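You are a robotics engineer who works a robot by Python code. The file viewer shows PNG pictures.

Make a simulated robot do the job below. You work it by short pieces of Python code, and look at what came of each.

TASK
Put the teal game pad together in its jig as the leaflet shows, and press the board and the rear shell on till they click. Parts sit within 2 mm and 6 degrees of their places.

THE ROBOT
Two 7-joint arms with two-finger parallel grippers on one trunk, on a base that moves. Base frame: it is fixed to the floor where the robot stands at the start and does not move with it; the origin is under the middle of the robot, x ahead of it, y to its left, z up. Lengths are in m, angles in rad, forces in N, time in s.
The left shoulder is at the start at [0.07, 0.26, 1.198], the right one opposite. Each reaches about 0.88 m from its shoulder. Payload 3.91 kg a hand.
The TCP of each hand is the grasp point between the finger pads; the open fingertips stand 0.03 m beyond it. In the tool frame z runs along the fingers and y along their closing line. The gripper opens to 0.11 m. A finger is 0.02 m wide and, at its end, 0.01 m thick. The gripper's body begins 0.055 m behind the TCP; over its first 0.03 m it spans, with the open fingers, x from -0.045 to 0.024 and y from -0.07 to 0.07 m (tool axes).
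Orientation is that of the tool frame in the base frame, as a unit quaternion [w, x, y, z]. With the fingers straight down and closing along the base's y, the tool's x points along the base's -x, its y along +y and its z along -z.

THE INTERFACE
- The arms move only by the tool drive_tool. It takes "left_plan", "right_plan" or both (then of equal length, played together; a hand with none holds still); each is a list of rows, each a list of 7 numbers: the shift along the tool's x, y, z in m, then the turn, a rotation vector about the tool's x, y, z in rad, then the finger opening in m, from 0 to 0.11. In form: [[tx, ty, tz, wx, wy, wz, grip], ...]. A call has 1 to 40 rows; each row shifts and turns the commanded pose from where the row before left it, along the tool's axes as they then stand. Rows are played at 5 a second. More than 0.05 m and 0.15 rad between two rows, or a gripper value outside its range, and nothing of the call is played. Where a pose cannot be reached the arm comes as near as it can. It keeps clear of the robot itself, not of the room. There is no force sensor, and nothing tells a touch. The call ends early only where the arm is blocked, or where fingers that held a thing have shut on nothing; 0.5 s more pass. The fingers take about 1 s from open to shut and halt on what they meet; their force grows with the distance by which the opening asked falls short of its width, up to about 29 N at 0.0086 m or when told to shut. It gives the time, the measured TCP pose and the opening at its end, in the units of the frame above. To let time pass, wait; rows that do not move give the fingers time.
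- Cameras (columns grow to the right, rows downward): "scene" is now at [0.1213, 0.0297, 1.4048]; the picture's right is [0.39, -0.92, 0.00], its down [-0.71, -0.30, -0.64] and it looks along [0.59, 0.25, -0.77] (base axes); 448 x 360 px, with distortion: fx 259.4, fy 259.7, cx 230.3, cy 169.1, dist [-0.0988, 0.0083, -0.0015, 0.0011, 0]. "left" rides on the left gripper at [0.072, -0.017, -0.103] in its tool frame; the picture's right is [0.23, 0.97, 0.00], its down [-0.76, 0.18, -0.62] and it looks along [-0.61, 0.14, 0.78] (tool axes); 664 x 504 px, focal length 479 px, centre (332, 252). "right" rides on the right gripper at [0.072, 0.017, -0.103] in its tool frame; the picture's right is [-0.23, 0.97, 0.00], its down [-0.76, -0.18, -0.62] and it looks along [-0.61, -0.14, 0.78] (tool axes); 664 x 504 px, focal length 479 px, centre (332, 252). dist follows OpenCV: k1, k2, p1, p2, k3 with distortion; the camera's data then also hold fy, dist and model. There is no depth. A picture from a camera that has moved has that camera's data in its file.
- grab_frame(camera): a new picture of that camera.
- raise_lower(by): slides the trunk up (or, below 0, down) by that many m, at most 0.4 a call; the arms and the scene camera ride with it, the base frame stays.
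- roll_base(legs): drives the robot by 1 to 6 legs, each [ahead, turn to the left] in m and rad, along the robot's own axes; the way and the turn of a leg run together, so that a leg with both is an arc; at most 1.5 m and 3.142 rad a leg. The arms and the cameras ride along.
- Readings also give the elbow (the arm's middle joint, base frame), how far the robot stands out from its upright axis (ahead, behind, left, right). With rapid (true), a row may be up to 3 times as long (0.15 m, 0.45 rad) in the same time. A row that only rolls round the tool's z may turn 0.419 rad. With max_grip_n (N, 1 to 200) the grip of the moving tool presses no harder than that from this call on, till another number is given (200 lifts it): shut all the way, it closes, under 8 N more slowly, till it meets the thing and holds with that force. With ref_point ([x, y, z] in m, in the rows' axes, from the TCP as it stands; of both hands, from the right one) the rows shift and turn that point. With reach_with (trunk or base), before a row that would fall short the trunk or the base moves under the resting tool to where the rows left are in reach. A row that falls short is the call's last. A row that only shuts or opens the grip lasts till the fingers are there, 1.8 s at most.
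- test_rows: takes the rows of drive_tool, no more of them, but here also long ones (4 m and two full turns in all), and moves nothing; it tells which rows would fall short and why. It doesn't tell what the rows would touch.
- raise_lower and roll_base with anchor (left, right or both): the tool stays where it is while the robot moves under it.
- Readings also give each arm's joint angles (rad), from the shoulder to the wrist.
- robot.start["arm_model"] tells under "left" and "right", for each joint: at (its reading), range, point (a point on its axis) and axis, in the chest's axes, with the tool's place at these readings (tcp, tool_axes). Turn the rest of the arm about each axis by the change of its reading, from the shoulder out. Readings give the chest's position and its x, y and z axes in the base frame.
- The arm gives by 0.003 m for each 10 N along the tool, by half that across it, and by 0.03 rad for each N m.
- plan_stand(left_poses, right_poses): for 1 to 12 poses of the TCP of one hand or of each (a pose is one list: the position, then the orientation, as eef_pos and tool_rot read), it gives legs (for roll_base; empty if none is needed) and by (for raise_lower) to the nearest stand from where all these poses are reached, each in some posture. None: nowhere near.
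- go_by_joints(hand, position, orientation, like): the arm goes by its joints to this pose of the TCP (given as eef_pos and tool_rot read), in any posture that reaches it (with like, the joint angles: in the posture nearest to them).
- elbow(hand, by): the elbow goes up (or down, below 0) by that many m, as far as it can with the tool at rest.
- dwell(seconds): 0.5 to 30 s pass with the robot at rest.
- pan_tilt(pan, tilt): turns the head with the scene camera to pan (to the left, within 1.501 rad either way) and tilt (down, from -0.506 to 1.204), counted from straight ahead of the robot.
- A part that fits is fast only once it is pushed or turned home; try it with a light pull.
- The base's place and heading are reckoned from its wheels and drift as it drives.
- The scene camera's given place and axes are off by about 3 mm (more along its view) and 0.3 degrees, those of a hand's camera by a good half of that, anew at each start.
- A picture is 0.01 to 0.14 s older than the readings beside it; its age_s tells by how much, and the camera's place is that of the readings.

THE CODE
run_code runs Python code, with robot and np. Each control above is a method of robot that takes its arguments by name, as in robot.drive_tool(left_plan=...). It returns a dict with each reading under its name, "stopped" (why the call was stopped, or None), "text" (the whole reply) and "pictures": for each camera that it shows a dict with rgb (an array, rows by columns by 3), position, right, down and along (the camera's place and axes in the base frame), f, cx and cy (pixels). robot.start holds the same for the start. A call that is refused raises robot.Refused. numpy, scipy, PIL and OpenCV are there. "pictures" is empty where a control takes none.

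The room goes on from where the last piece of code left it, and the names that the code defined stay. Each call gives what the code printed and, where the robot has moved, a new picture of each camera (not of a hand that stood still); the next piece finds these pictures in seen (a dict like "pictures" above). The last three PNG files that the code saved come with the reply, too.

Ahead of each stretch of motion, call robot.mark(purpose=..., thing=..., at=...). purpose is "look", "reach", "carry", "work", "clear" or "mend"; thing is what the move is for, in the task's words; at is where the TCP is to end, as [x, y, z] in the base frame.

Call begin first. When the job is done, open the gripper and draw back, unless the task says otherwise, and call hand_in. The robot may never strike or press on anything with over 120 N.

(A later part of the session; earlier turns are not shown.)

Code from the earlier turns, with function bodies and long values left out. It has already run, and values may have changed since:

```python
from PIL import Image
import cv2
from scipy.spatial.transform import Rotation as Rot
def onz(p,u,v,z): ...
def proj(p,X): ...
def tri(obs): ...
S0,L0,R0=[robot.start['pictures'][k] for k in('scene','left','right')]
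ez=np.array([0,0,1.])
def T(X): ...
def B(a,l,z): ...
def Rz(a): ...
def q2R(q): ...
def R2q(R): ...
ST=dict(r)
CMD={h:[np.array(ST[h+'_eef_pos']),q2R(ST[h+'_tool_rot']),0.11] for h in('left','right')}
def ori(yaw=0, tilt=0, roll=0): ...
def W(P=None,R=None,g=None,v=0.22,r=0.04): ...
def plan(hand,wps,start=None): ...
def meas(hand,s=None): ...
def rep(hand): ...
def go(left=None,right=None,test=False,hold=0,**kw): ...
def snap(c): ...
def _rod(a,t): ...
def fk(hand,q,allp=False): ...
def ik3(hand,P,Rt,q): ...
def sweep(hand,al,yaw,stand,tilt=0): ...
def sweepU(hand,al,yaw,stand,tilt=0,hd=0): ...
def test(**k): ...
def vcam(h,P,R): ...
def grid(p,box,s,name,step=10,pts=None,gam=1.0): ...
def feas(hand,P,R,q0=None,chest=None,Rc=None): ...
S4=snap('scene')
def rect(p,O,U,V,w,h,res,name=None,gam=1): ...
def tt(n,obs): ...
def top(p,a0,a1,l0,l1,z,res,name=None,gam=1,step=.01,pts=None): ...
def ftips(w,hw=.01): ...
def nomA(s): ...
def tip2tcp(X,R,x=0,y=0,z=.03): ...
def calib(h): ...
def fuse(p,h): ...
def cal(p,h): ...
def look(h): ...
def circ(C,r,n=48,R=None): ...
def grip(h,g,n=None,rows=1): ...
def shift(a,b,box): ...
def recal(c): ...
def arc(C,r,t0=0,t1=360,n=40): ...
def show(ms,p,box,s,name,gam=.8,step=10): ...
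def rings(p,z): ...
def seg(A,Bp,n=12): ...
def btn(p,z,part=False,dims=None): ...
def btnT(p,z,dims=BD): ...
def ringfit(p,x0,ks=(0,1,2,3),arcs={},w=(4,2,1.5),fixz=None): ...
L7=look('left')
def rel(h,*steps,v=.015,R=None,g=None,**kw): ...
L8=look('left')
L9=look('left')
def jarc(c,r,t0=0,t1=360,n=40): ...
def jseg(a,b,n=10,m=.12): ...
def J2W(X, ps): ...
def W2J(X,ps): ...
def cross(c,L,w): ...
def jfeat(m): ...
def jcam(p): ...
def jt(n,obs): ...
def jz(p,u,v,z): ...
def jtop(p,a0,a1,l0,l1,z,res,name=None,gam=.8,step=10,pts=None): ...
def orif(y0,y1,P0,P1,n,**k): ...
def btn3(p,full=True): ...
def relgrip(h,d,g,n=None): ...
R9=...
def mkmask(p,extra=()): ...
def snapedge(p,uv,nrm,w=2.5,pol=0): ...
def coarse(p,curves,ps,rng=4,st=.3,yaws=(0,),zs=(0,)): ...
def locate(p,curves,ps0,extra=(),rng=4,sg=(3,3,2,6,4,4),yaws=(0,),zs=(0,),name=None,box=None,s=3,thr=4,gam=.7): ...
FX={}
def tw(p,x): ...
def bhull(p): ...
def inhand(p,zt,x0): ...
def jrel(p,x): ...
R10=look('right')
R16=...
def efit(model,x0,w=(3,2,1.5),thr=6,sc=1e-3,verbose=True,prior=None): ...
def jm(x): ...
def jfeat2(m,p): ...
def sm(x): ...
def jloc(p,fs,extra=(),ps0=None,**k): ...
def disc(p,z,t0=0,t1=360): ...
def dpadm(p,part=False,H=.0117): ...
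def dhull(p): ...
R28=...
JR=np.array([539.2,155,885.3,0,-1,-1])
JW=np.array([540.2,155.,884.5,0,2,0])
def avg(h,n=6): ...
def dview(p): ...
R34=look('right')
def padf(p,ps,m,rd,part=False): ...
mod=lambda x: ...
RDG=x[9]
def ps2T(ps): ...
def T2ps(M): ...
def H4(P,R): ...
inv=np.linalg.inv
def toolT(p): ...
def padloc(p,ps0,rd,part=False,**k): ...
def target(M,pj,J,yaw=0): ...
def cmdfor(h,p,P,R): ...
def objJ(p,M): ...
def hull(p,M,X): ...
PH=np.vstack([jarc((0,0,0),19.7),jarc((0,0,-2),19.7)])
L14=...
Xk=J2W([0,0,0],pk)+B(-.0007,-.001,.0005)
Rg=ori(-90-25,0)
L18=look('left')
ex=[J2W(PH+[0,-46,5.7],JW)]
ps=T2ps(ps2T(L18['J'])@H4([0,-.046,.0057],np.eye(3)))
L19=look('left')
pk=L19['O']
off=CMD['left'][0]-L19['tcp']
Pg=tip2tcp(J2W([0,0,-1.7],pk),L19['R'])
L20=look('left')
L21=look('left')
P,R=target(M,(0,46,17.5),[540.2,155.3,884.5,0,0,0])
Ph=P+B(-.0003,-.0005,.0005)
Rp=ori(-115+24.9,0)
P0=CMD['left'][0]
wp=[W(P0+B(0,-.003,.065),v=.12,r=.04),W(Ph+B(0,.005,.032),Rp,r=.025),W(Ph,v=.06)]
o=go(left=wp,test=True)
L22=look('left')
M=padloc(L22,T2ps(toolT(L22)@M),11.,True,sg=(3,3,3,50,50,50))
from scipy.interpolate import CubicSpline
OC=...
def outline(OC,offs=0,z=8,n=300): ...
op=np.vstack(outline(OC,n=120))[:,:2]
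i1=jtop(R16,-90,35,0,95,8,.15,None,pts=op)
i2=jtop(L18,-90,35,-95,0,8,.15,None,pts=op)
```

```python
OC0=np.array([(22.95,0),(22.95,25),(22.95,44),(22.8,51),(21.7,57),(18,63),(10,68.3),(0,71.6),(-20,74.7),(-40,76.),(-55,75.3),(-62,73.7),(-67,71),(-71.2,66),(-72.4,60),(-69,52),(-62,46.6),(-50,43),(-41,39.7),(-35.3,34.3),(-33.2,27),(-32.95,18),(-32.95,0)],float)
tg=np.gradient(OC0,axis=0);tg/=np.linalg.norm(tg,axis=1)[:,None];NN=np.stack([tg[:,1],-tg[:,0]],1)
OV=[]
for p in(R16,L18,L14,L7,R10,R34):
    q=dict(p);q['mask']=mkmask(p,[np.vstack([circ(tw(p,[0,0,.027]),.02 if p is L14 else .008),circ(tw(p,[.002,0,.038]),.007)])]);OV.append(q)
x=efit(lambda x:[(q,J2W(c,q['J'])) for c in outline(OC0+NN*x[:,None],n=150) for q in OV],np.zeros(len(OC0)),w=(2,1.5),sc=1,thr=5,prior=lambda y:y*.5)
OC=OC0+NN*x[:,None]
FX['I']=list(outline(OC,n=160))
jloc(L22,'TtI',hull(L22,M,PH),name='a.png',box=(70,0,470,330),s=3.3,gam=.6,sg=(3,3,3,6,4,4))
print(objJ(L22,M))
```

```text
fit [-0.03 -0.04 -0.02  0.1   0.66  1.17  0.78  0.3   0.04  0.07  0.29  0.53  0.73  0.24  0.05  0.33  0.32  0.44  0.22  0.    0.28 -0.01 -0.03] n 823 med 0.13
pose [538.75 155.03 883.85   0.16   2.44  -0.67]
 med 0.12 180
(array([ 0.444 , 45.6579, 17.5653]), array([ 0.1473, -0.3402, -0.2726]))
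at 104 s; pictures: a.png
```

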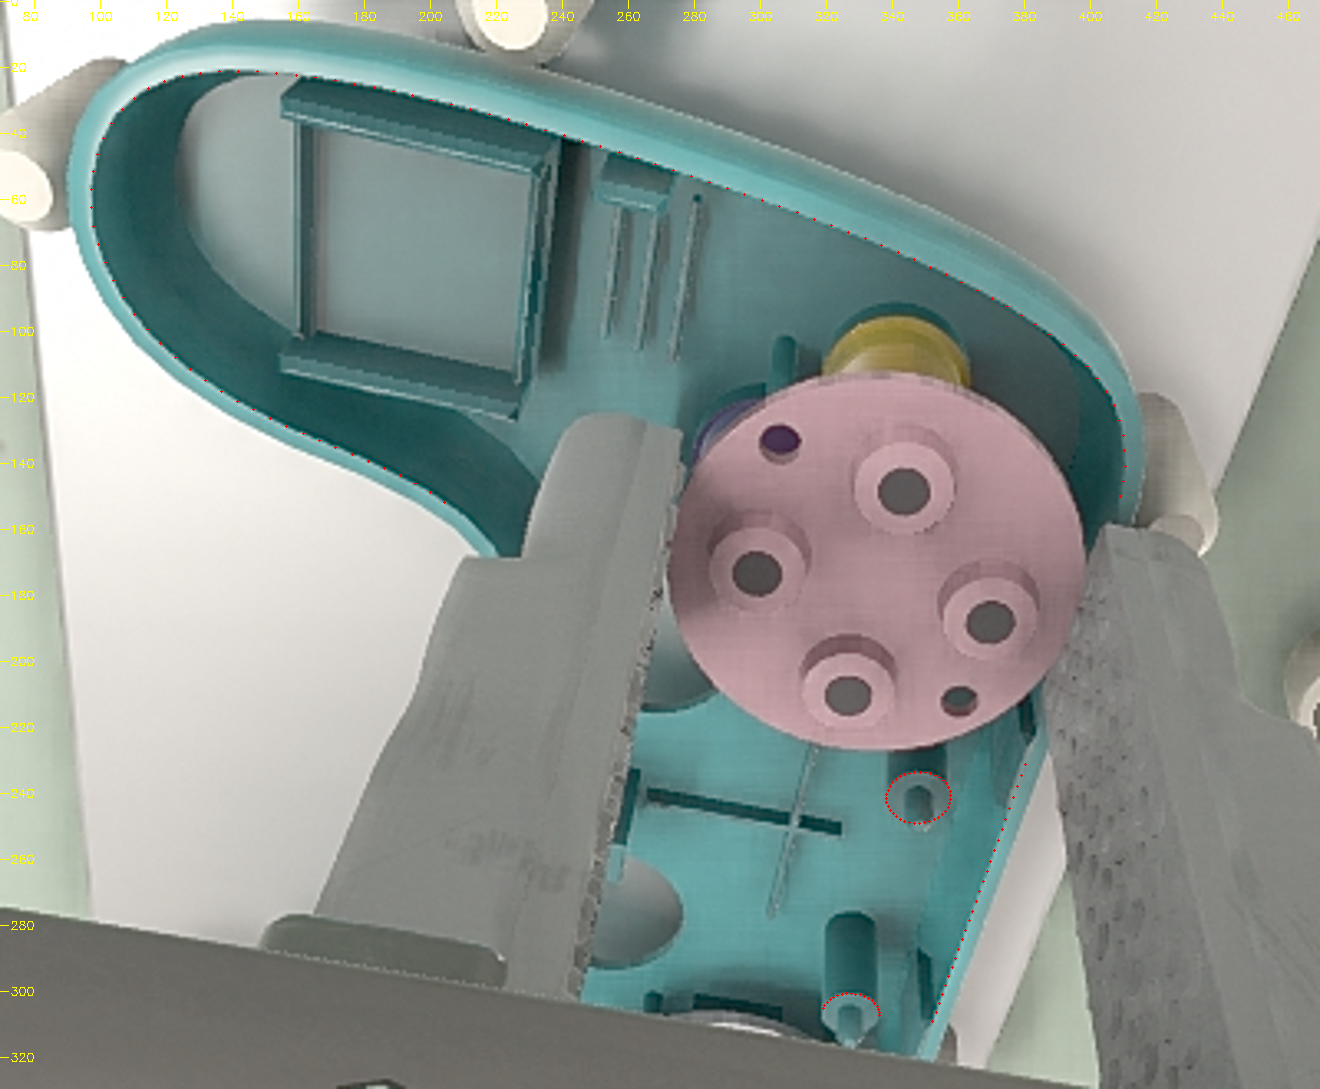

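```python
e,_=objJ(L22,M)
rel('left',(-e[0],46-e[1],-2.5),(0,0,11.1-e[2]+2.5),v=.01)
L23=look('left')
M=padloc(L23,T2ps(toolT(L23)@M),11.,True,sg=(3,3,3,50,50,50))
jloc(L23,'TtI',hull(L23,M,PH),sg=(3,3,3,6,8,8));print(objJ(L23,M))
grid(L23,(260,100,410,240),5.5,'a.png',gam=.55,pts=[proj(L23,J2W([(11.31,34.69,9.1),(-11.31,57.31,9.1)],L23['J']))]);
```

```text
left t 105.7 T [0.5394 0.2007 0.924 ] err mm [-0.1881 -0.2402  0.2052] rot err deg [ 0.07 -0.09 -0.08] w 0.0381 q [1.585, 0.187, -2.026, 1.607, -1.119, -0.005, 1.21] elbow [0.435  0.3869 1.2946] chest z 1.3013
fused-cmd mm [-0.6 -0.2 -0.4] deg [ 0.13 -0.1  -0.05]
pose [539.04 201.14 895.71  -4.68   3.93  -7.94]
 med 0.09 in tool [ 0.2518  0.0109 27.7314] axis [-0.0017 -0.0061 -1.    ]
pose [539.15 155.19 884.47   2.55  -7.01   8.13]
 med 0.13 155
(array([-0.0906, 45.8672, 11.561 ]), array([ 0.6276, -0.9202, -0.4148]))
at 106 s; pictures: scene, left, a.png
```

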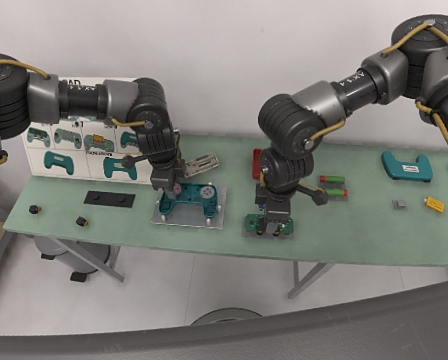

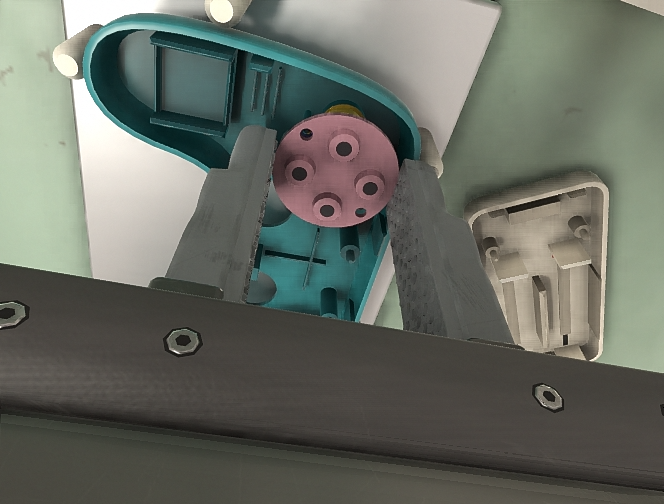

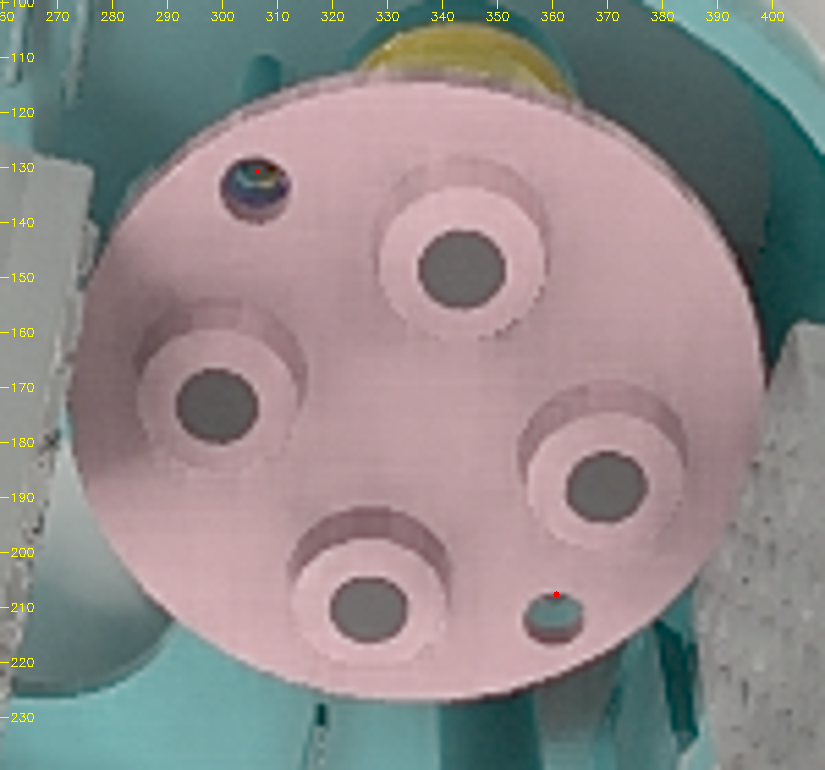

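```python
robot.mark(purpose="clear",thing="pink rubber pad",at=list(CMD['left'][0]+ez*.04))
grip('left',.045)
P0=CMD['left'][0]
go(left=[W(P0+ez*.003,v=.015,r=0),W(P0+ez*.02,v=.06,r=.01),W(P0+B(-.005,.02,.04),v=.08)])
L24=look('left')
ex=[J2W(PH+[0,46,5.7],JW)]
jloc(L24,'TtI',ex,sg=(3,3,3,10,10,10))
ps=T2ps(ps2T(L24['J'])@H4([0,.046,.0057],np.eye(3)))
M=padloc(L24,ps,11.,False,sg=(3,3,3,50,50,50),name='a.png');print(objJ(L24,M))
S8=snap('scene')
ims=[grid(S4,(215,145,265,210),10,None,gam=.6),grid(S8,(15,185,95,250),10,None,gam=.6)];Image.fromarray(np.hstack(ims)).save('b.png')
```

```text
left t 106.6 T [0.5391 0.2007 0.924 ] err mm [-0.5041 -0.253   0.2052] rot err deg [ 0.07 -0.09 -0.08] w 0.0449 q [1.585, 0.187, -2.026, 1.609, -1.119, -0.005, 1.21] elbow [0.439  0.3865 1.293 ] chest z 1.3013
left t 108.2 T [0.5336 0.2205 0.9647] err mm [-1.0215 -0.4427  0.9052] rot err deg [ 0.07 -0.09 -0.01] w 0.0449 q [1.656, 0.257, -1.99, 1.702, -1.168, 0.03, 1.227] elbow [0.43   0.4112 1.3195] chest z 1.3012
fused-cmd mm [-0.8 -0.3 -0. ] deg [ 0.07 -0.13 -0.03]
pose [539.21 155.48 885.3   -7.81   2.48   0.79]
 med 0.1 216
pose [538.75 201.17 890.77   1.01  -0.89  -4.41]
 med 0.09 in tool [-19.6008   4.8005  72.9978] axis [ 0.0021 -0.0022 -1.    ]
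(array([-0.8162, 45.6983,  5.3571]), array([-0.1921, -0.298 ,  0.5059]))
at 108 s; pictures: scene, left, a.png, b.png
```

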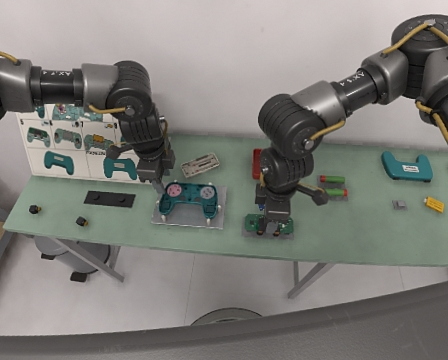

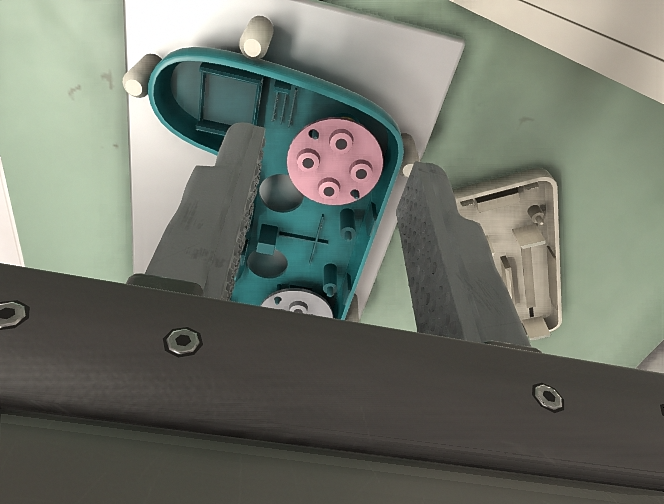

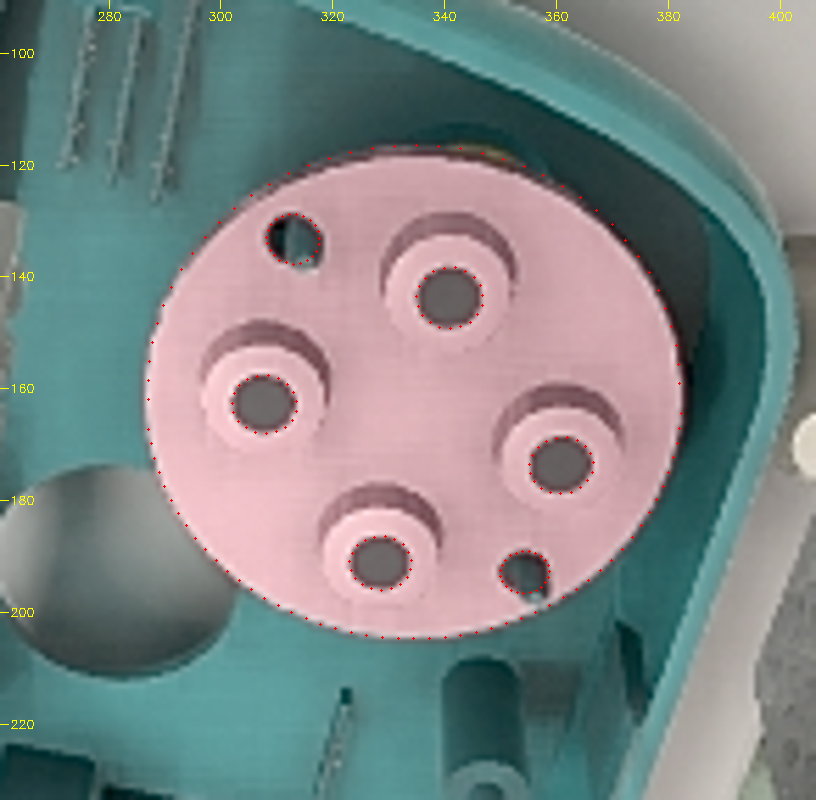

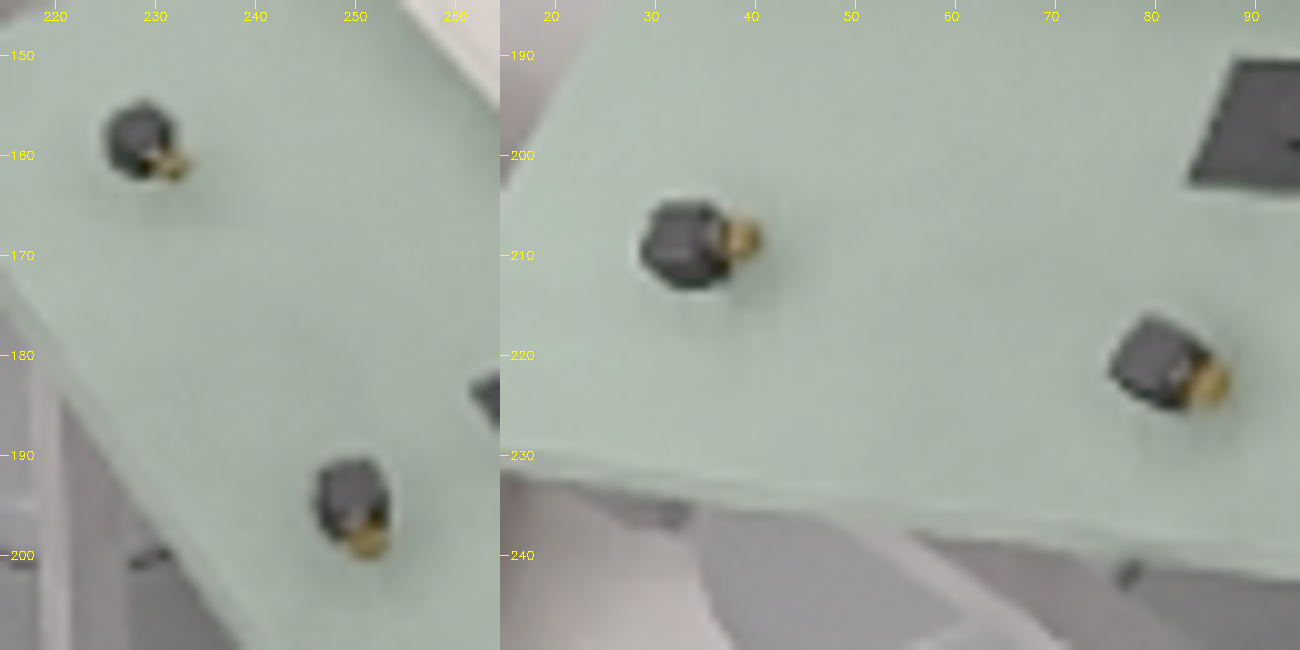

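```python
for p,b,w in((S4,(249.7,194.3),(251.3,198.6)),(S8,(80.7,220.7),(85.5,222.8)),(S4,(228.5,158.5),(231.7,161)),(S8,(33.3,209),(38.5,208.3))):
    X=T(onz(p,*b,.869));Y=T(onz(p,*w,.866));print(X,np.degrees(np.arctan2(*(Y-X)[1::-1])))
R35=avg('right')
h=[T(onz(R35,*uv,.888)) for uv in((284.7,94),(309.7,177.5))];print(h,np.linalg.norm(h[0]-h[1]))
top(R35,.42,.50,-.115,.015,.888,.0001,'a.png',.5);
```

```text
[0.4268 0.4461 0.869 ] -102.18660807635494
[0.4259 0.4445 0.869 ] -102.7570785529472
[0.4444 0.6079 0.869 ] -68.75655221510223
[0.4435 0.6057 0.869 ] -67.37405220417469
fused-cmd mm [-1.1  2.7  0.1] deg [ 0.24  0.28 -0.06]
[array([ 0.4779, -0.074 ,  0.888 ]), array([ 0.4779, -0.039 ,  0.888 ])] 0.03498883624021343
at 108 s; pictures: a.png
```

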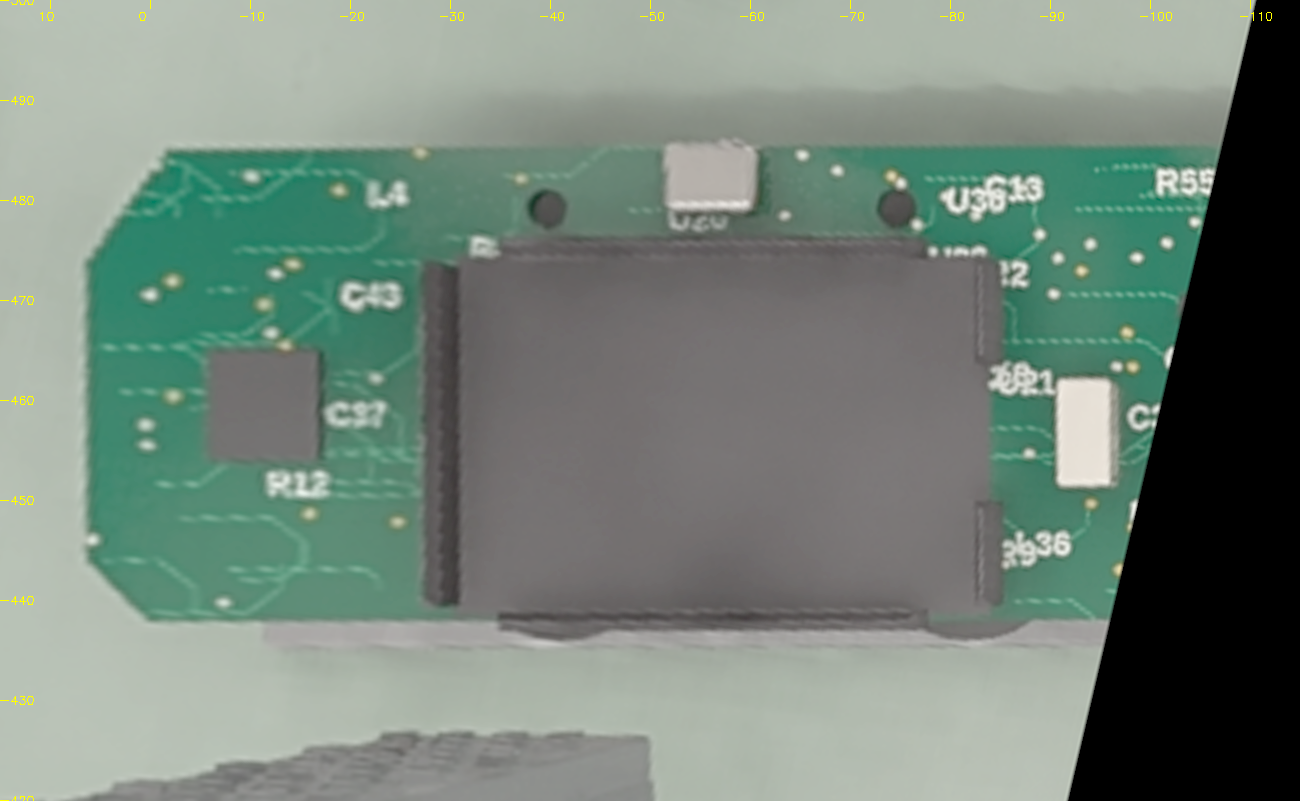

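```python
def boardf(m):
    fa,na,le,c1,c2,c3,c4,rh=m[:8]
    F=[jarc((12,s*17,0),rh,0,360,24) for s in(1,-1)]
    for s in(1,-1):
        F+=[jseg((fa,s*7,0),(fa,s*c1,0),30,.04),jseg((na,s*32,0),(na,s*c4,0),16,.06),jseg((c2,s*le,0),(c3,s*le,0),16),jseg((fa,s*c1,0),(c2,s*le,0),8),jseg((c3,s*le,0),(na,s*c4,0),6)]
    return F
def boardvis(m):
    F=boardf(m);return F[:9]
x=efit(lambda x:[(R35,J2W(f,x[:4])) for f in boardvis(x[4:])],[466.5,-59,892.2,2,17.8,-28.2,62.1,54,6.5,-22,56,1.9],w=(3,2,1.5),sc=1);BM=x[4:];pb=np.r_[x[:4],0,0]
def bloc(p,ps0,**k):
    k.setdefault('sg',(3,3,3,20,20,20));k.setdefault('rng',2)
    F=boardvis(BM)+[f-[0,0,1.6] for f in boardf(BM)[9:10]]*0
    p['O']=locate(p,F,ps0,**k);M=inv(toolT(p))@ps2T(p['O']);print(' med',efit.med,efit.n,'in tool',M[:3,3]*1e3,'axis',M[:3,2],'x',M[:3,0]);return M
P,R=cmdfor('right',R35,tip2tcp(J2W([-5.4,0,-1.0],pb),ori(90+np.degrees(pb[3]*1e-3))),ori(90+np.degrees(pb[3]*1e-3)))
wr=[W(P+ez*.015,R,.056,v=.06,r=.008),W(P,v=.03)]
Xm=B(.428,.446,.878);Rm=ori(-102.5,0)
wl=[W(CMD['left'][0]+B(-.01,.03,.01),v=.12,r=.02),W(tip2tcp(Xm+ez*.05,Rm),Rm,.036,v=.16,r=.025),W(tip2tcp(Xm+ez*.022,Rm),v=.07)]
o=go(left=wl,right=wr,test=True)
assert 'every row' in o['text']
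robot.mark(purpose="reach",thing="board",at=list(P))
go(left=wl,right=wr);R36=look('right');L25=look('left')
MB=bloc(R36,pb,name='a.png',sg=(3,3,3,20,2,2),gam=.55)
```

```text
fit [466.34 -59.24 892.62   2.86  18.   -28.07  61.95  53.83   7.07 -22.    55.98   1.94] n 151 med 0.07
11 rows: every row is in reach
left t 110.8 T [0.4263 0.4462 0.9296] err mm [-1.6795  0.1887 -0.4   ] rot err deg [ 0.16 -0.04  0.19] w 0.0362 q [1.669, 0.867, -2.161, 1.93, -1.065, -0.115, 0.595] elbow [0.2797 0.5856 1.3127] chest z 1.3046
right t 110.8 T [ 0.4619 -0.06    0.9218] err mm [-0.1801  1.9469  0.2392] rot err deg [ 0.1  -0.11 -0.33] w 0.0549 q [1.538, 0.297, -2.019, 2.133, -1.199, -0.271, 1.998] elbow [ 0.5618 -0.2506  1.2788] chest z 1.3046
fused-cmd mm [-1.1  2.2  0.9] deg [ 0.04 -0.11 -0.34]
fused-cmd mm [-1.5  0.7 -1.2] deg [ 0.13 -0.05  0.14]
pose [465.56 -58.93 893.39   1.78  -1.44   0.47]
 med 0.08 142 in tool [-0.9134 -4.3322 29.116 ] axis [ 0.0021 -0.0073 -1.    ] x [-0.0039 -1.      0.0073]
at 111 s; pictures: scene, right, left, a.png
```

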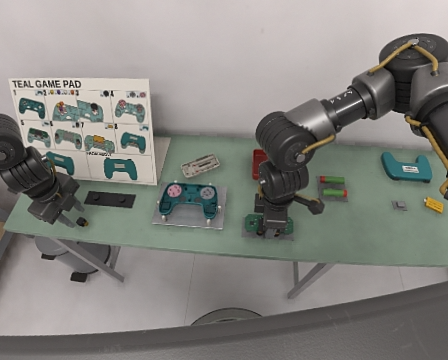

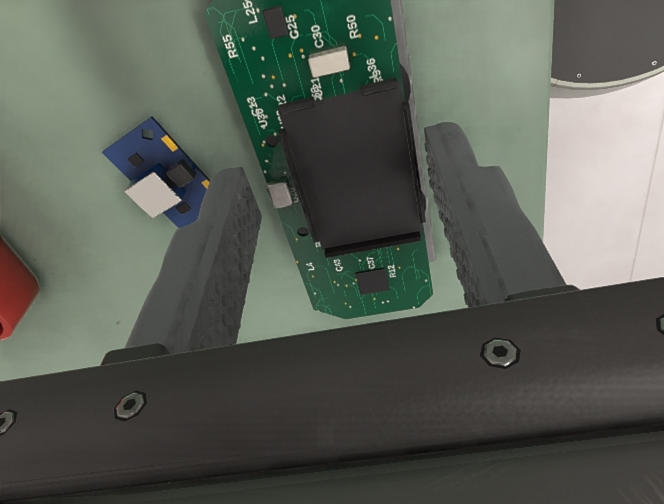

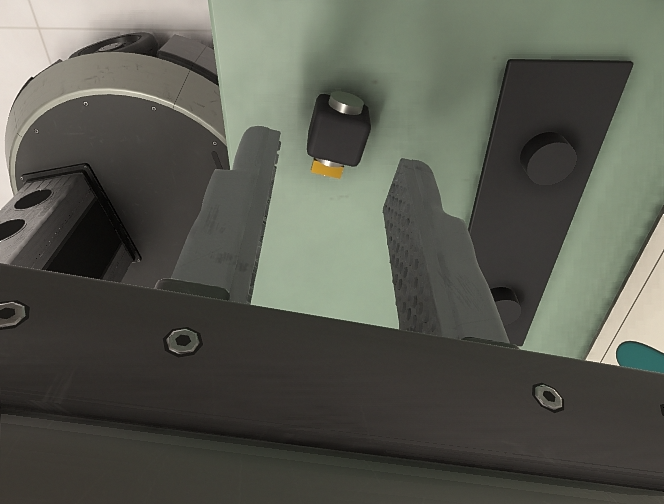

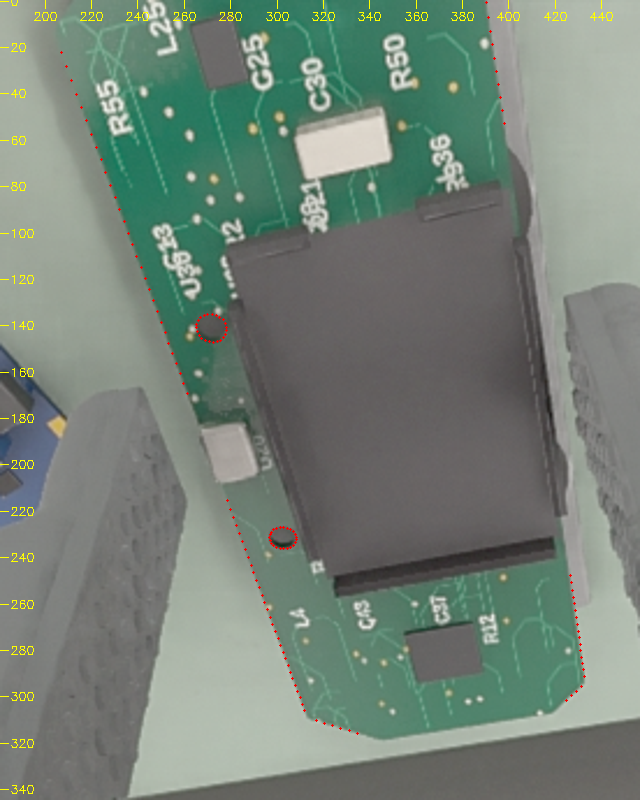

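```python
grip('right',0,n=24)
R37=look('right');MB=bloc(R37,R36['O'])
assert .043<ST['right_gripper_width']<.049 and efit.med<.2 and abs(MB[1,2])<.03
robot.mark(purpose="carry",thing="board",at=list(J2W([-5.4,0,12.6+29],JR)))
P,R=target(MB,(0,0,52),JR*[1,1,1,0,0,0]);Ph,Rp=P+B(.001,-.002,-.0005),R@R37['R'].T@CMD['right'][1]
P0=CMD['right'][0]
wp=[W(P0+ez*.012,v=.04,r=0),W(P0+ez*.062,v=.1,r=.02),W(Ph+B(0,0,.018),Rp,v=.16,r=.015),W(Ph,v=.05)]
o=go(right=wp,test=True);print(T(P0),T(Ph))
```

```text
right t 111.9 T [ 0.4615 -0.0598  0.9217] err mm [-0.5366  2.154   0.1392] rot err deg [ 0.12  0.05 -0.24] w 0.0464 q [1.536, 0.295, -2.018, 2.133, -1.199, -0.269, 2.0] elbow [ 0.5618 -0.2506  1.2788] chest z 1.3046
fused-cmd mm [-1.5  2.5  0.8] deg [ 0.04 -0.   -0.29]
pose [466.17 -58.88 893.37   0.12  -2.42   3.12]
 med 0.07 131 in tool [-0.7098 -5.4278 29.0236] axis [ 0.0011 -0.0081 -1.    ] x [-0.0013 -1.      0.0081]
14 rows: every row is in reach
[ 0.4621 -0.0619  0.9216] [0.5345 0.1523 0.9658]
at 112 s; pictures: scene, right
```

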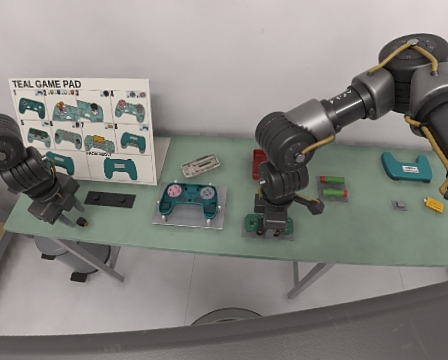

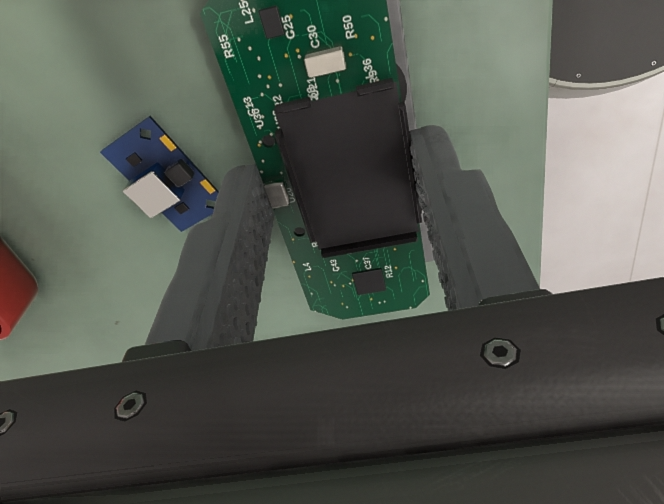

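```python
go(right=wp);R38=look('right')
MB=bloc(R38,T2ps(toolT(R38)@MB))
BH=np.array([(18,54,0),(7,62,0),(-22,62,0),(-28,56,0),(-29.5,22,4)]);BH=np.vstack([BH,BH*[1,-1,1]]);BH=np.vstack([BH,BH-[0,0,1.6]])
jloc(R38,'I',hull(R38,MB,BH),name='a.png',box=(150,0,580,330),s=3.3,gam=.6,sg=(3,3,3,8,3,3),yaws=(-8,0,8));print(objJ(R38,MB))
```

```text
right t 115.2 T [0.5338 0.1533 0.9666] err mm [-0.6884  1.0001  0.8207] rot err deg [-0.17  0.26 -0.23] w 0.0464 q [1.632, -0.199, -1.953, 1.335, -1.204, 0.143, 1.756] elbow [ 0.519  -0.0671  1.3126] chest z 1.3003
fused-cmd mm [-1.   1.5  1. ] deg [-0.17  0.23 -0.3 ]
pose [539.04 154.27 937.87  -0.94  -3.91   3.25]
 med 0.09 120 in tool [-0.5775 -5.3959 28.9099] axis [ 0.0008 -0.0074 -1.    ] x [-0.0006 -1.      0.0074]
pose [536.24 157.38 882.78   2.08  -2.    -1.33]
 med 0.21 34
(array([ 2.8651, -3.2299, 55.0861]), array([-0.1095,  0.2629, -0.1725]))
at 115 s; pictures: scene, right, a.png
```

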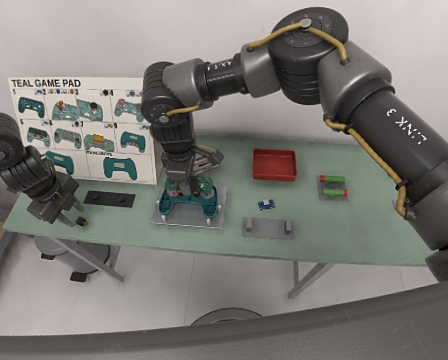

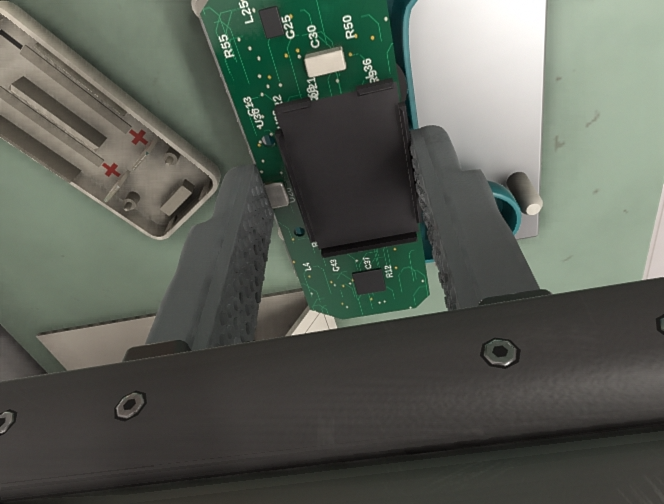

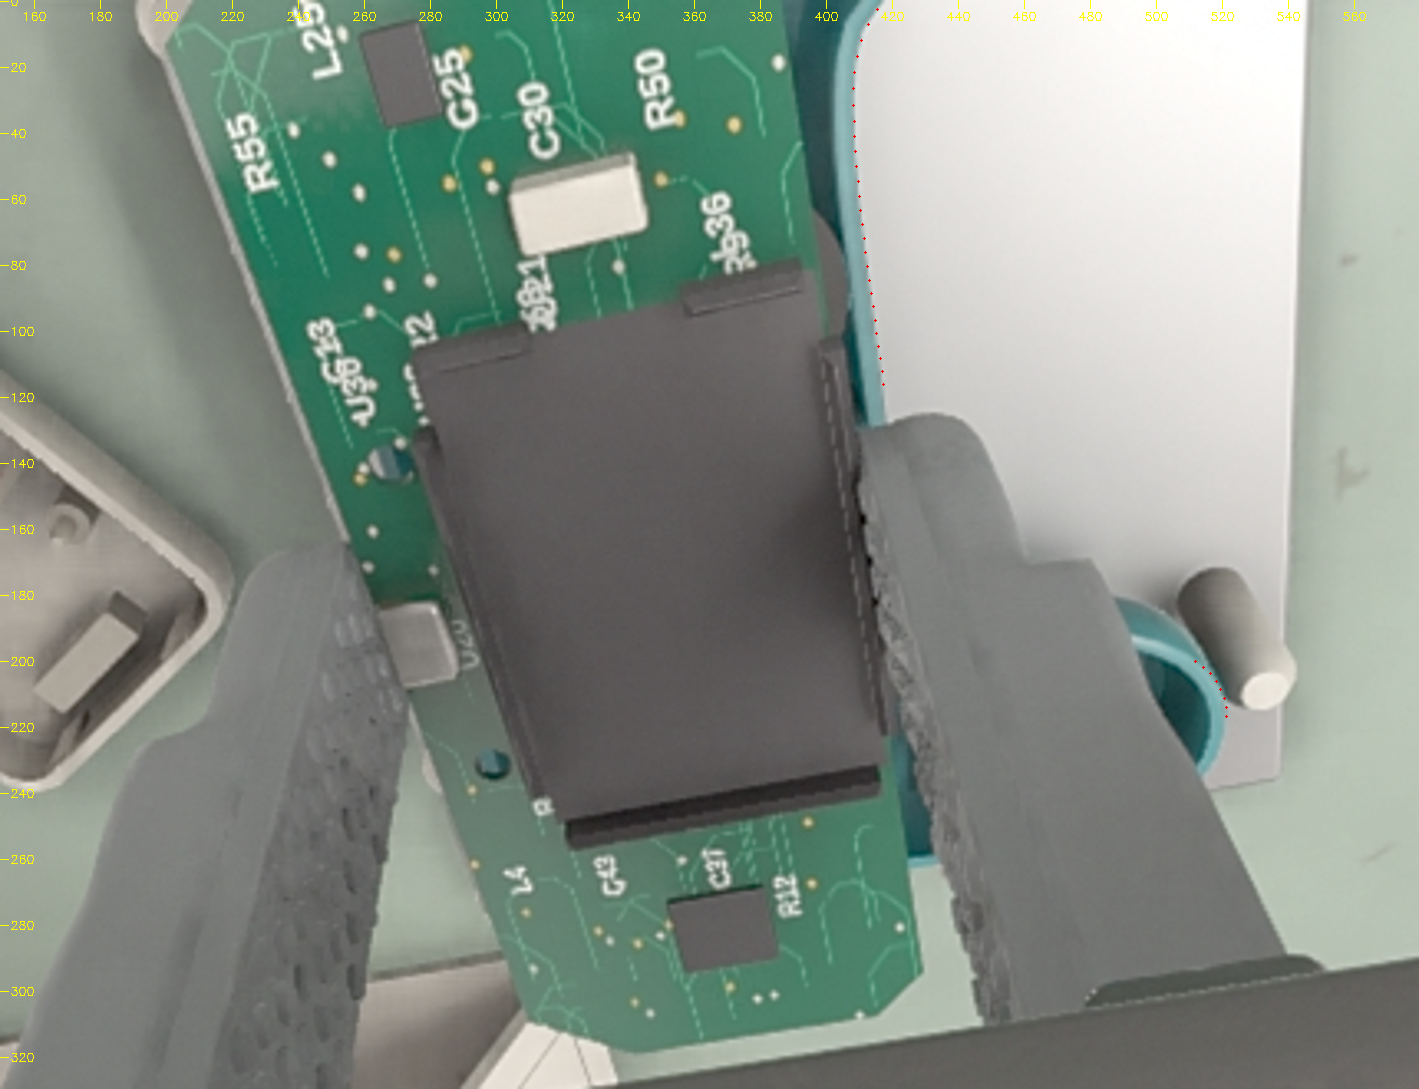

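```python
FX['E']=list(outline(OC,2.02,7.7,n=160))
for p,uv in((R16,(551,145)),(L24,(134,88.5)),(L18,(119,151))):print('near peg',jz(p,*uv,5.1))
jt('plate NL',[(R16,549.5,181),(R9,327,294)]);jt('plate FL',[(R9,207,28),(L24,465,41),(L8,523,174)]);jt('plate NR',[(R34,567,135),(L18,117,189)]);jt('plate FR',[(L18,378,241),(L14,389,249)])
jloc(R38,'IE',hull(R38,MB,BH),rng=2,zs=(0,),sg=(3,3,.3,8,1,1),yaws=(-8,0,8));print(objJ(R38,MB))
```

```text
near peg [-80.1728  60.2929   5.1   ]
near peg [-80.0888  58.8265   5.1   ]
near peg [-80.2258 -59.9801   5.1   ]
plate NL [-83.34  83.28  -7.78] [3.37 3.37]
plate FL [ 41.02  96.82 -21.63] [0.88 0.58 0.63]
plate NR [-90.49 -96.48 -20.2 ] [0.2 0.2]
plate FR [  49.8  -117.14  -49.47] [0.34 0.34]
pose [538.52 155.81 885.42  -3.44  -0.97  -0.9 ]
 med 0.19 59
(array([ 0.5673, -1.588 , 52.4534]), array([-0.1689,  0.2377,  0.1438]))
at 115 s; pictures: none, as the robot has not moved
```

```python
def gf(g):
    Pa,Pl,Ua,Ul,Na,Nl,z,pa0,pa1,pl,pz=g;F={}
    for n,(a,l) in dict(P=(Pa,Pl),Q=(Pa,-Pl),U=(Ua,Ul),V=(Ua,-Ul),A=(Na,Nl),B=(Na,-Nl)).items():F[n]=[jarc((a,l,z),3.0,0,360,30)]
    F['n']=[jseg((pa0,-45,pz),(pa0,45,pz),30,0),jseg((pa0,78,pz),(pa0,94,pz),8,0),jseg((pa0,-78,pz),(pa0,-94,pz),8,0)]
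    F['f']=[jseg((pa1,-94,pz),(pa1,94,pz),50,0)]
    F['l']=[jseg((pa0,pl,pz),(pa1,pl,pz),50,.02)];F['r']=[jseg((pa0,-pl,pz),(pa1,-pl,pz),50,.02)]
    return F
GV=[(R16,'PAn'),(R28,'PQVn'),(R34,'PQVn'),(L14,'Bn'),(L18,'BQnr'),(L22,'An'),(L24,'UAn'),(L8,'Ul'),(L9,'PQl')]
GQ=[]
for p,f in GV:
    q=dict(p);q['mask']=mkmask(p);cv2.fillPoly(q['mask'],[proj(p,J2W(np.vstack([outline(OC,2,8)[0],outline(OC,2,8)[1][::-1]]),p['J'])).astype(np.int32)],1);GQ.append((q,f))
g0=np.array([30.3,49.9,-39.1,83.4,-80.1,59.8,5.1,-90.5,41,96.5,-21])
P0s=[]
for q,f in GQ:P0s.append(coarse(q,[c for k in f if k.isupper() for c in gf(g0)[k]],q['J'],1.5,.25))
for (q,f),ps in zip(GQ,P0s):
    for k in f:
        if k.islower():
            ax={'n':0,'l':1,'r':1}[k];X=gf(g0)[k][0];uv=proj(q,J2W(X,ps));t=np.gradient(uv,axis=0);n=np.stack([t[:,1],-t[:,0]],1);n/=np.linalg.norm(n,axis=1)[:,None]
            e,g=snapedge(q,uv,n,8);qq=dict(q);qq['J']=ps
            if (g>6).sum():print(k,np.median([jz(qq,*u,-21)[ax] for u in e[g>6]]).round(1),(g>6).sum(),'cam',W2J(q['position'],ps).round())
```

```text
n -91.0 7 cam [-26. -42. 139.]
n -91.1 11 cam [  48. -105.  178.]
n -90.8 6 cam [-16.  26. 147.]
n -90.8 11 cam [-19.  47. 179.]
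r -96.9 25 cam [-19.  47. 179.]
n -90.8 30 cam [-17. 117. 148.]
n -90.2 30 cam [-24. 138. 181.]
l 97.4 25 cam [-105.   65.  108.]
l 97.2 9 cam [-105.   65.  182.]
at 115 s; pictures: none, as the robot has not moved
```

```python
g0[7]=-90.8;g0[9]=97.1
x0=np.r_[g0,np.concatenate(P0s)];sg=np.r_[np.ones(11)*2,np.tile([1,1,.3,8,1.5,1.5],len(GQ))]
gm=lambda x:[(q,J2W(c,x[11+6*i:17+6*i])) for i,(q,f) in enumerate(GQ) for k in f for c in gf(x[:11])[k]]
x=efit(gm,x0,w=(3,2,1.5),sc=1,thr=5,prior=lambda y:(y-x0)/sg*.6,verbose=False);GP=x[:11];print(efit.med,GP.round(2))
for i,(p,f) in enumerate(GV):
    p['G']=x[11+6*i:17+6*i];S=inv(ps2T(p['G']))@ps2T(p['J']);print(f,(S[:3,3]*1e3).round(2),(Rot.from_matrix(S[:3,:3]).as_rotvec()*1e3).round(1))
def gloc(p,fs,extra=(),**k):
    k.setdefault('sg',(3,3,1,4,1.5,1.5));k.setdefault('rng',3)
    p['G']=locate(p,[c for f in fs for c in gf(GP)[f]],JR if p['h']=='right' else JW,extra,**k);print(' med',efit.med,efit.n)
gloc(R38,'Anl',hull(R38,MB,BH))
SJ=inv(ps2T(L24['G']))@ps2T(L24['J'])
R38['J']=T2ps(ps2T(R38['G'])@SJ);print(objJ(R38,MB))
```

```text
0.12 [ 30.4   49.81 -38.96  83.43 -79.89  59.76   5.43 -90.79  40.98  97.12 -20.84]
PAn [0.09 0.03 0.13] [ 0.2 -0.9  0.1]
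PQVn [-0.   -0.55 -0.06] [ 0.1 -1.2 -5.5]
PQVn [ 0.34 -0.23 -0.23] [ 0.7 -1.5  0.5]
Bn [ 0.28 -0.66  0.02] [-0.1  0.7 -0.4]
BQnr [ 0.08 -0.04  0.16] [-1.5 -0.1  0.4]
An [-0.2  -0.33 -0.01] [-0.   0.6 -0.2]
UAn [-0.09 -0.23  0.17] [ 0.6  0.8 -9.2]
Ul [ 0.12 -0.41 -0.06] [-0.9 -0.  -8. ]
PQl [ 0.5  -0.16 -0.13] [ 0.4  0.1 -1.8]
pose [538.6  154.84 885.83   0.54  -0.9    1.06]
 med 0.14 56
(array([ 0.4383, -0.3528, 51.8741]), array([-0.2088,  0.0809,  0.4413]))
at 115 s; pictures: none, as the robot has not moved
```

```python
q0=dict(R0);q0.update(tcp=meas('right',robot.start)[0],R=meas('right',robot.start)[1],w=.11,h='right')
q0['J']=locate(q0,boardf(BM),[465,-51,892.6,5,0,0],rng=3,zs=(-3,0,3),sg=(3,3,3,20,2,2));print(efit.med)
a=dict(R36);a['J']=R36['O'];b=dict(R35);b['J']=pb
print(jcam(q0)['position'],jcam(a)['position'],jcam(b)['position'])
ims=[jtop(q0,-45,-20,-45,35,0,.055,None,.5,5),jtop(a,-36,-22,-45,35,0,.055,None,.5,5),jtop(b,-36,-22,-45,35,0,.055,None,.5,5)]
Image.fromarray(np.vstack(ims)).save('a.png')
```

```text
pose [464.55 -51.69 893.42  17.02   0.57   0.37]
0.14
[-206.024  -115.2741  384.6706] [-20.8981 -73.721  131.494 ] [-18.5718 -72.6087 164.5778]
at 115 s; pictures: a.png
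```

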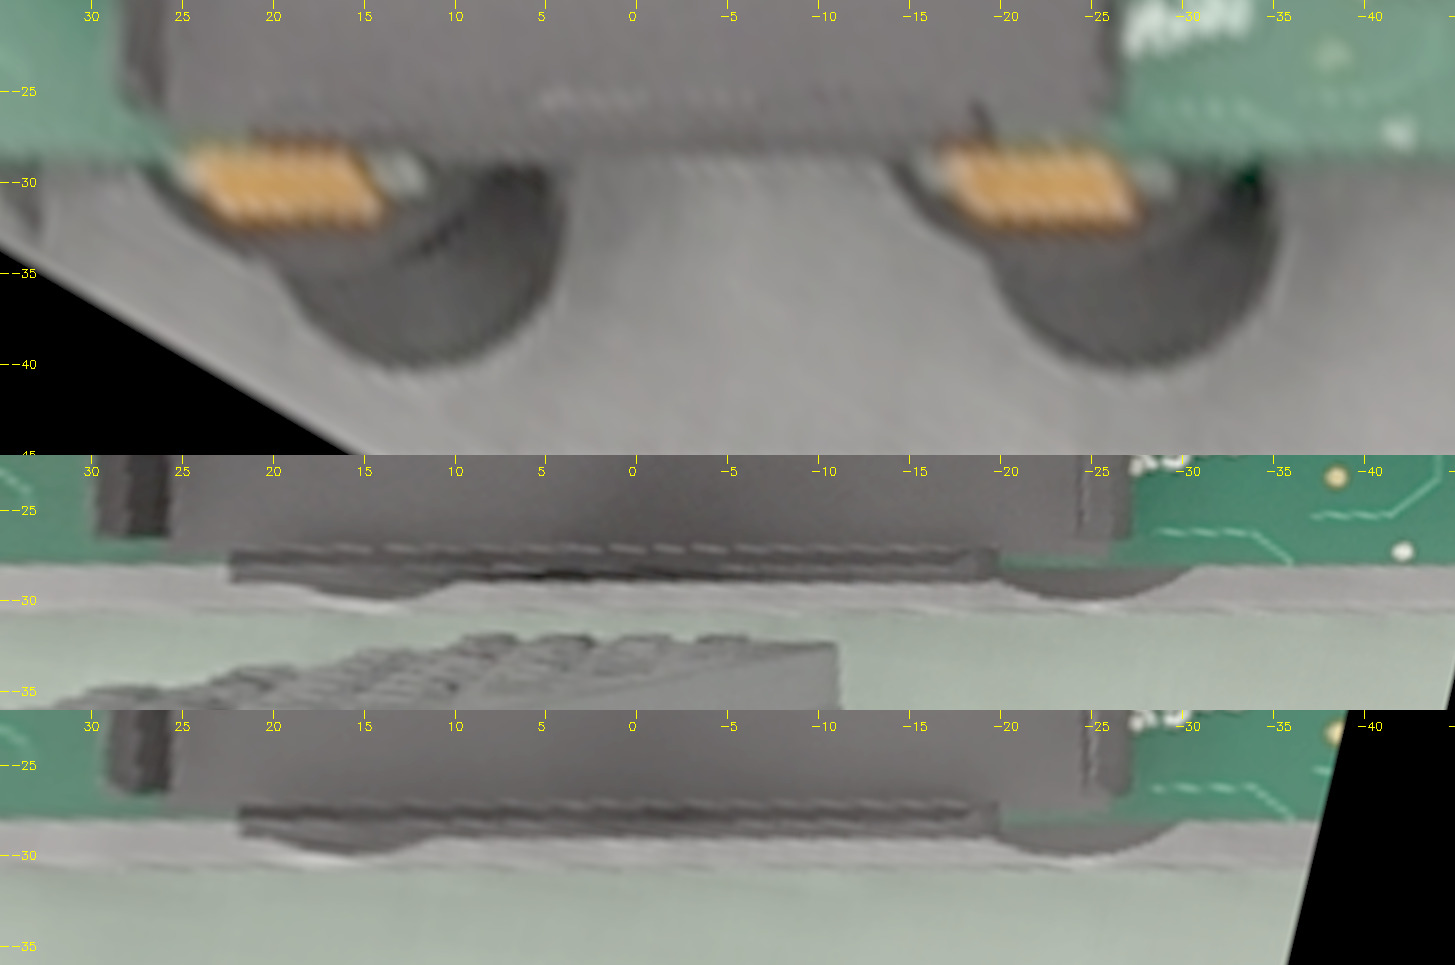

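```python
def turn(h,dz=0,dx=0,dy=0):return Rot.from_rotvec(np.radians(B(dx,dy,dz))).as_matrix()@CMD[h][1]
rel('right',(-.5,.4,-8),(0,0,-16),v=.03,R=turn('right',-.35,.15,-.12))
R39=look('right');MB=bloc(R39,T2ps(toolT(R39)@MB))
def both(p,M,Hl,fs='Anl',name=None,**k):
    gloc(p,fs,hull(p,M,Hl));p['J']=T2ps(ps2T(p['G'])@SJ);print('via jig',objJ(p,M))
    jloc(p,'IE',hull(p,M,Hl),ps0=p['J'],rng=1,zs=(0,),sg=(2,2,.4,6,2,2),name=name,**k);print('direct',objJ(p,M))
both(R39,MB,BH,name='a.png',box=(150,0,600,330),s=2.8,gam=.6)
```

```text
right t 116.9 T [0.5334 0.1541 0.941 ] err mm [-0.5982  1.3431 -0.7793] rot err deg [0.23 0.22 0.12] w 0.0464 q [1.585, -0.202, -1.977, 1.307, -1.175, 0.112, 1.737] elbow [ 0.5182 -0.0654  1.2952] chest z 1.3003
fused-cmd mm [-0.6  1.8  0.3] deg [0.14 0.27 0.06]
pose [539.03 154.82 914.17   1.79  -9.02   5.21]
 med 0.3 125 in tool [-0.1923 -5.4162 27.923 ] axis [-0.0123 -0.0106 -0.9999] x [-0.0031 -0.9999  0.0106]
pose [539.21 154.62 885.57   1.07  -0.91   0.38]
 med 0.1 60
via jig (array([-0.124 ,  0.4208, 28.4241]), array([-0.5017,  0.2311,  0.5674]))
pose [538.89 155.88 884.89  -3.25  -2.47   0.95]
 med 0.2 57
direct (array([ 0.1189, -1.127 , 29.2809]), array([-0.3757,  0.2429,  0.2886]))
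at 117 s; pictures: scene, right, a.png
```

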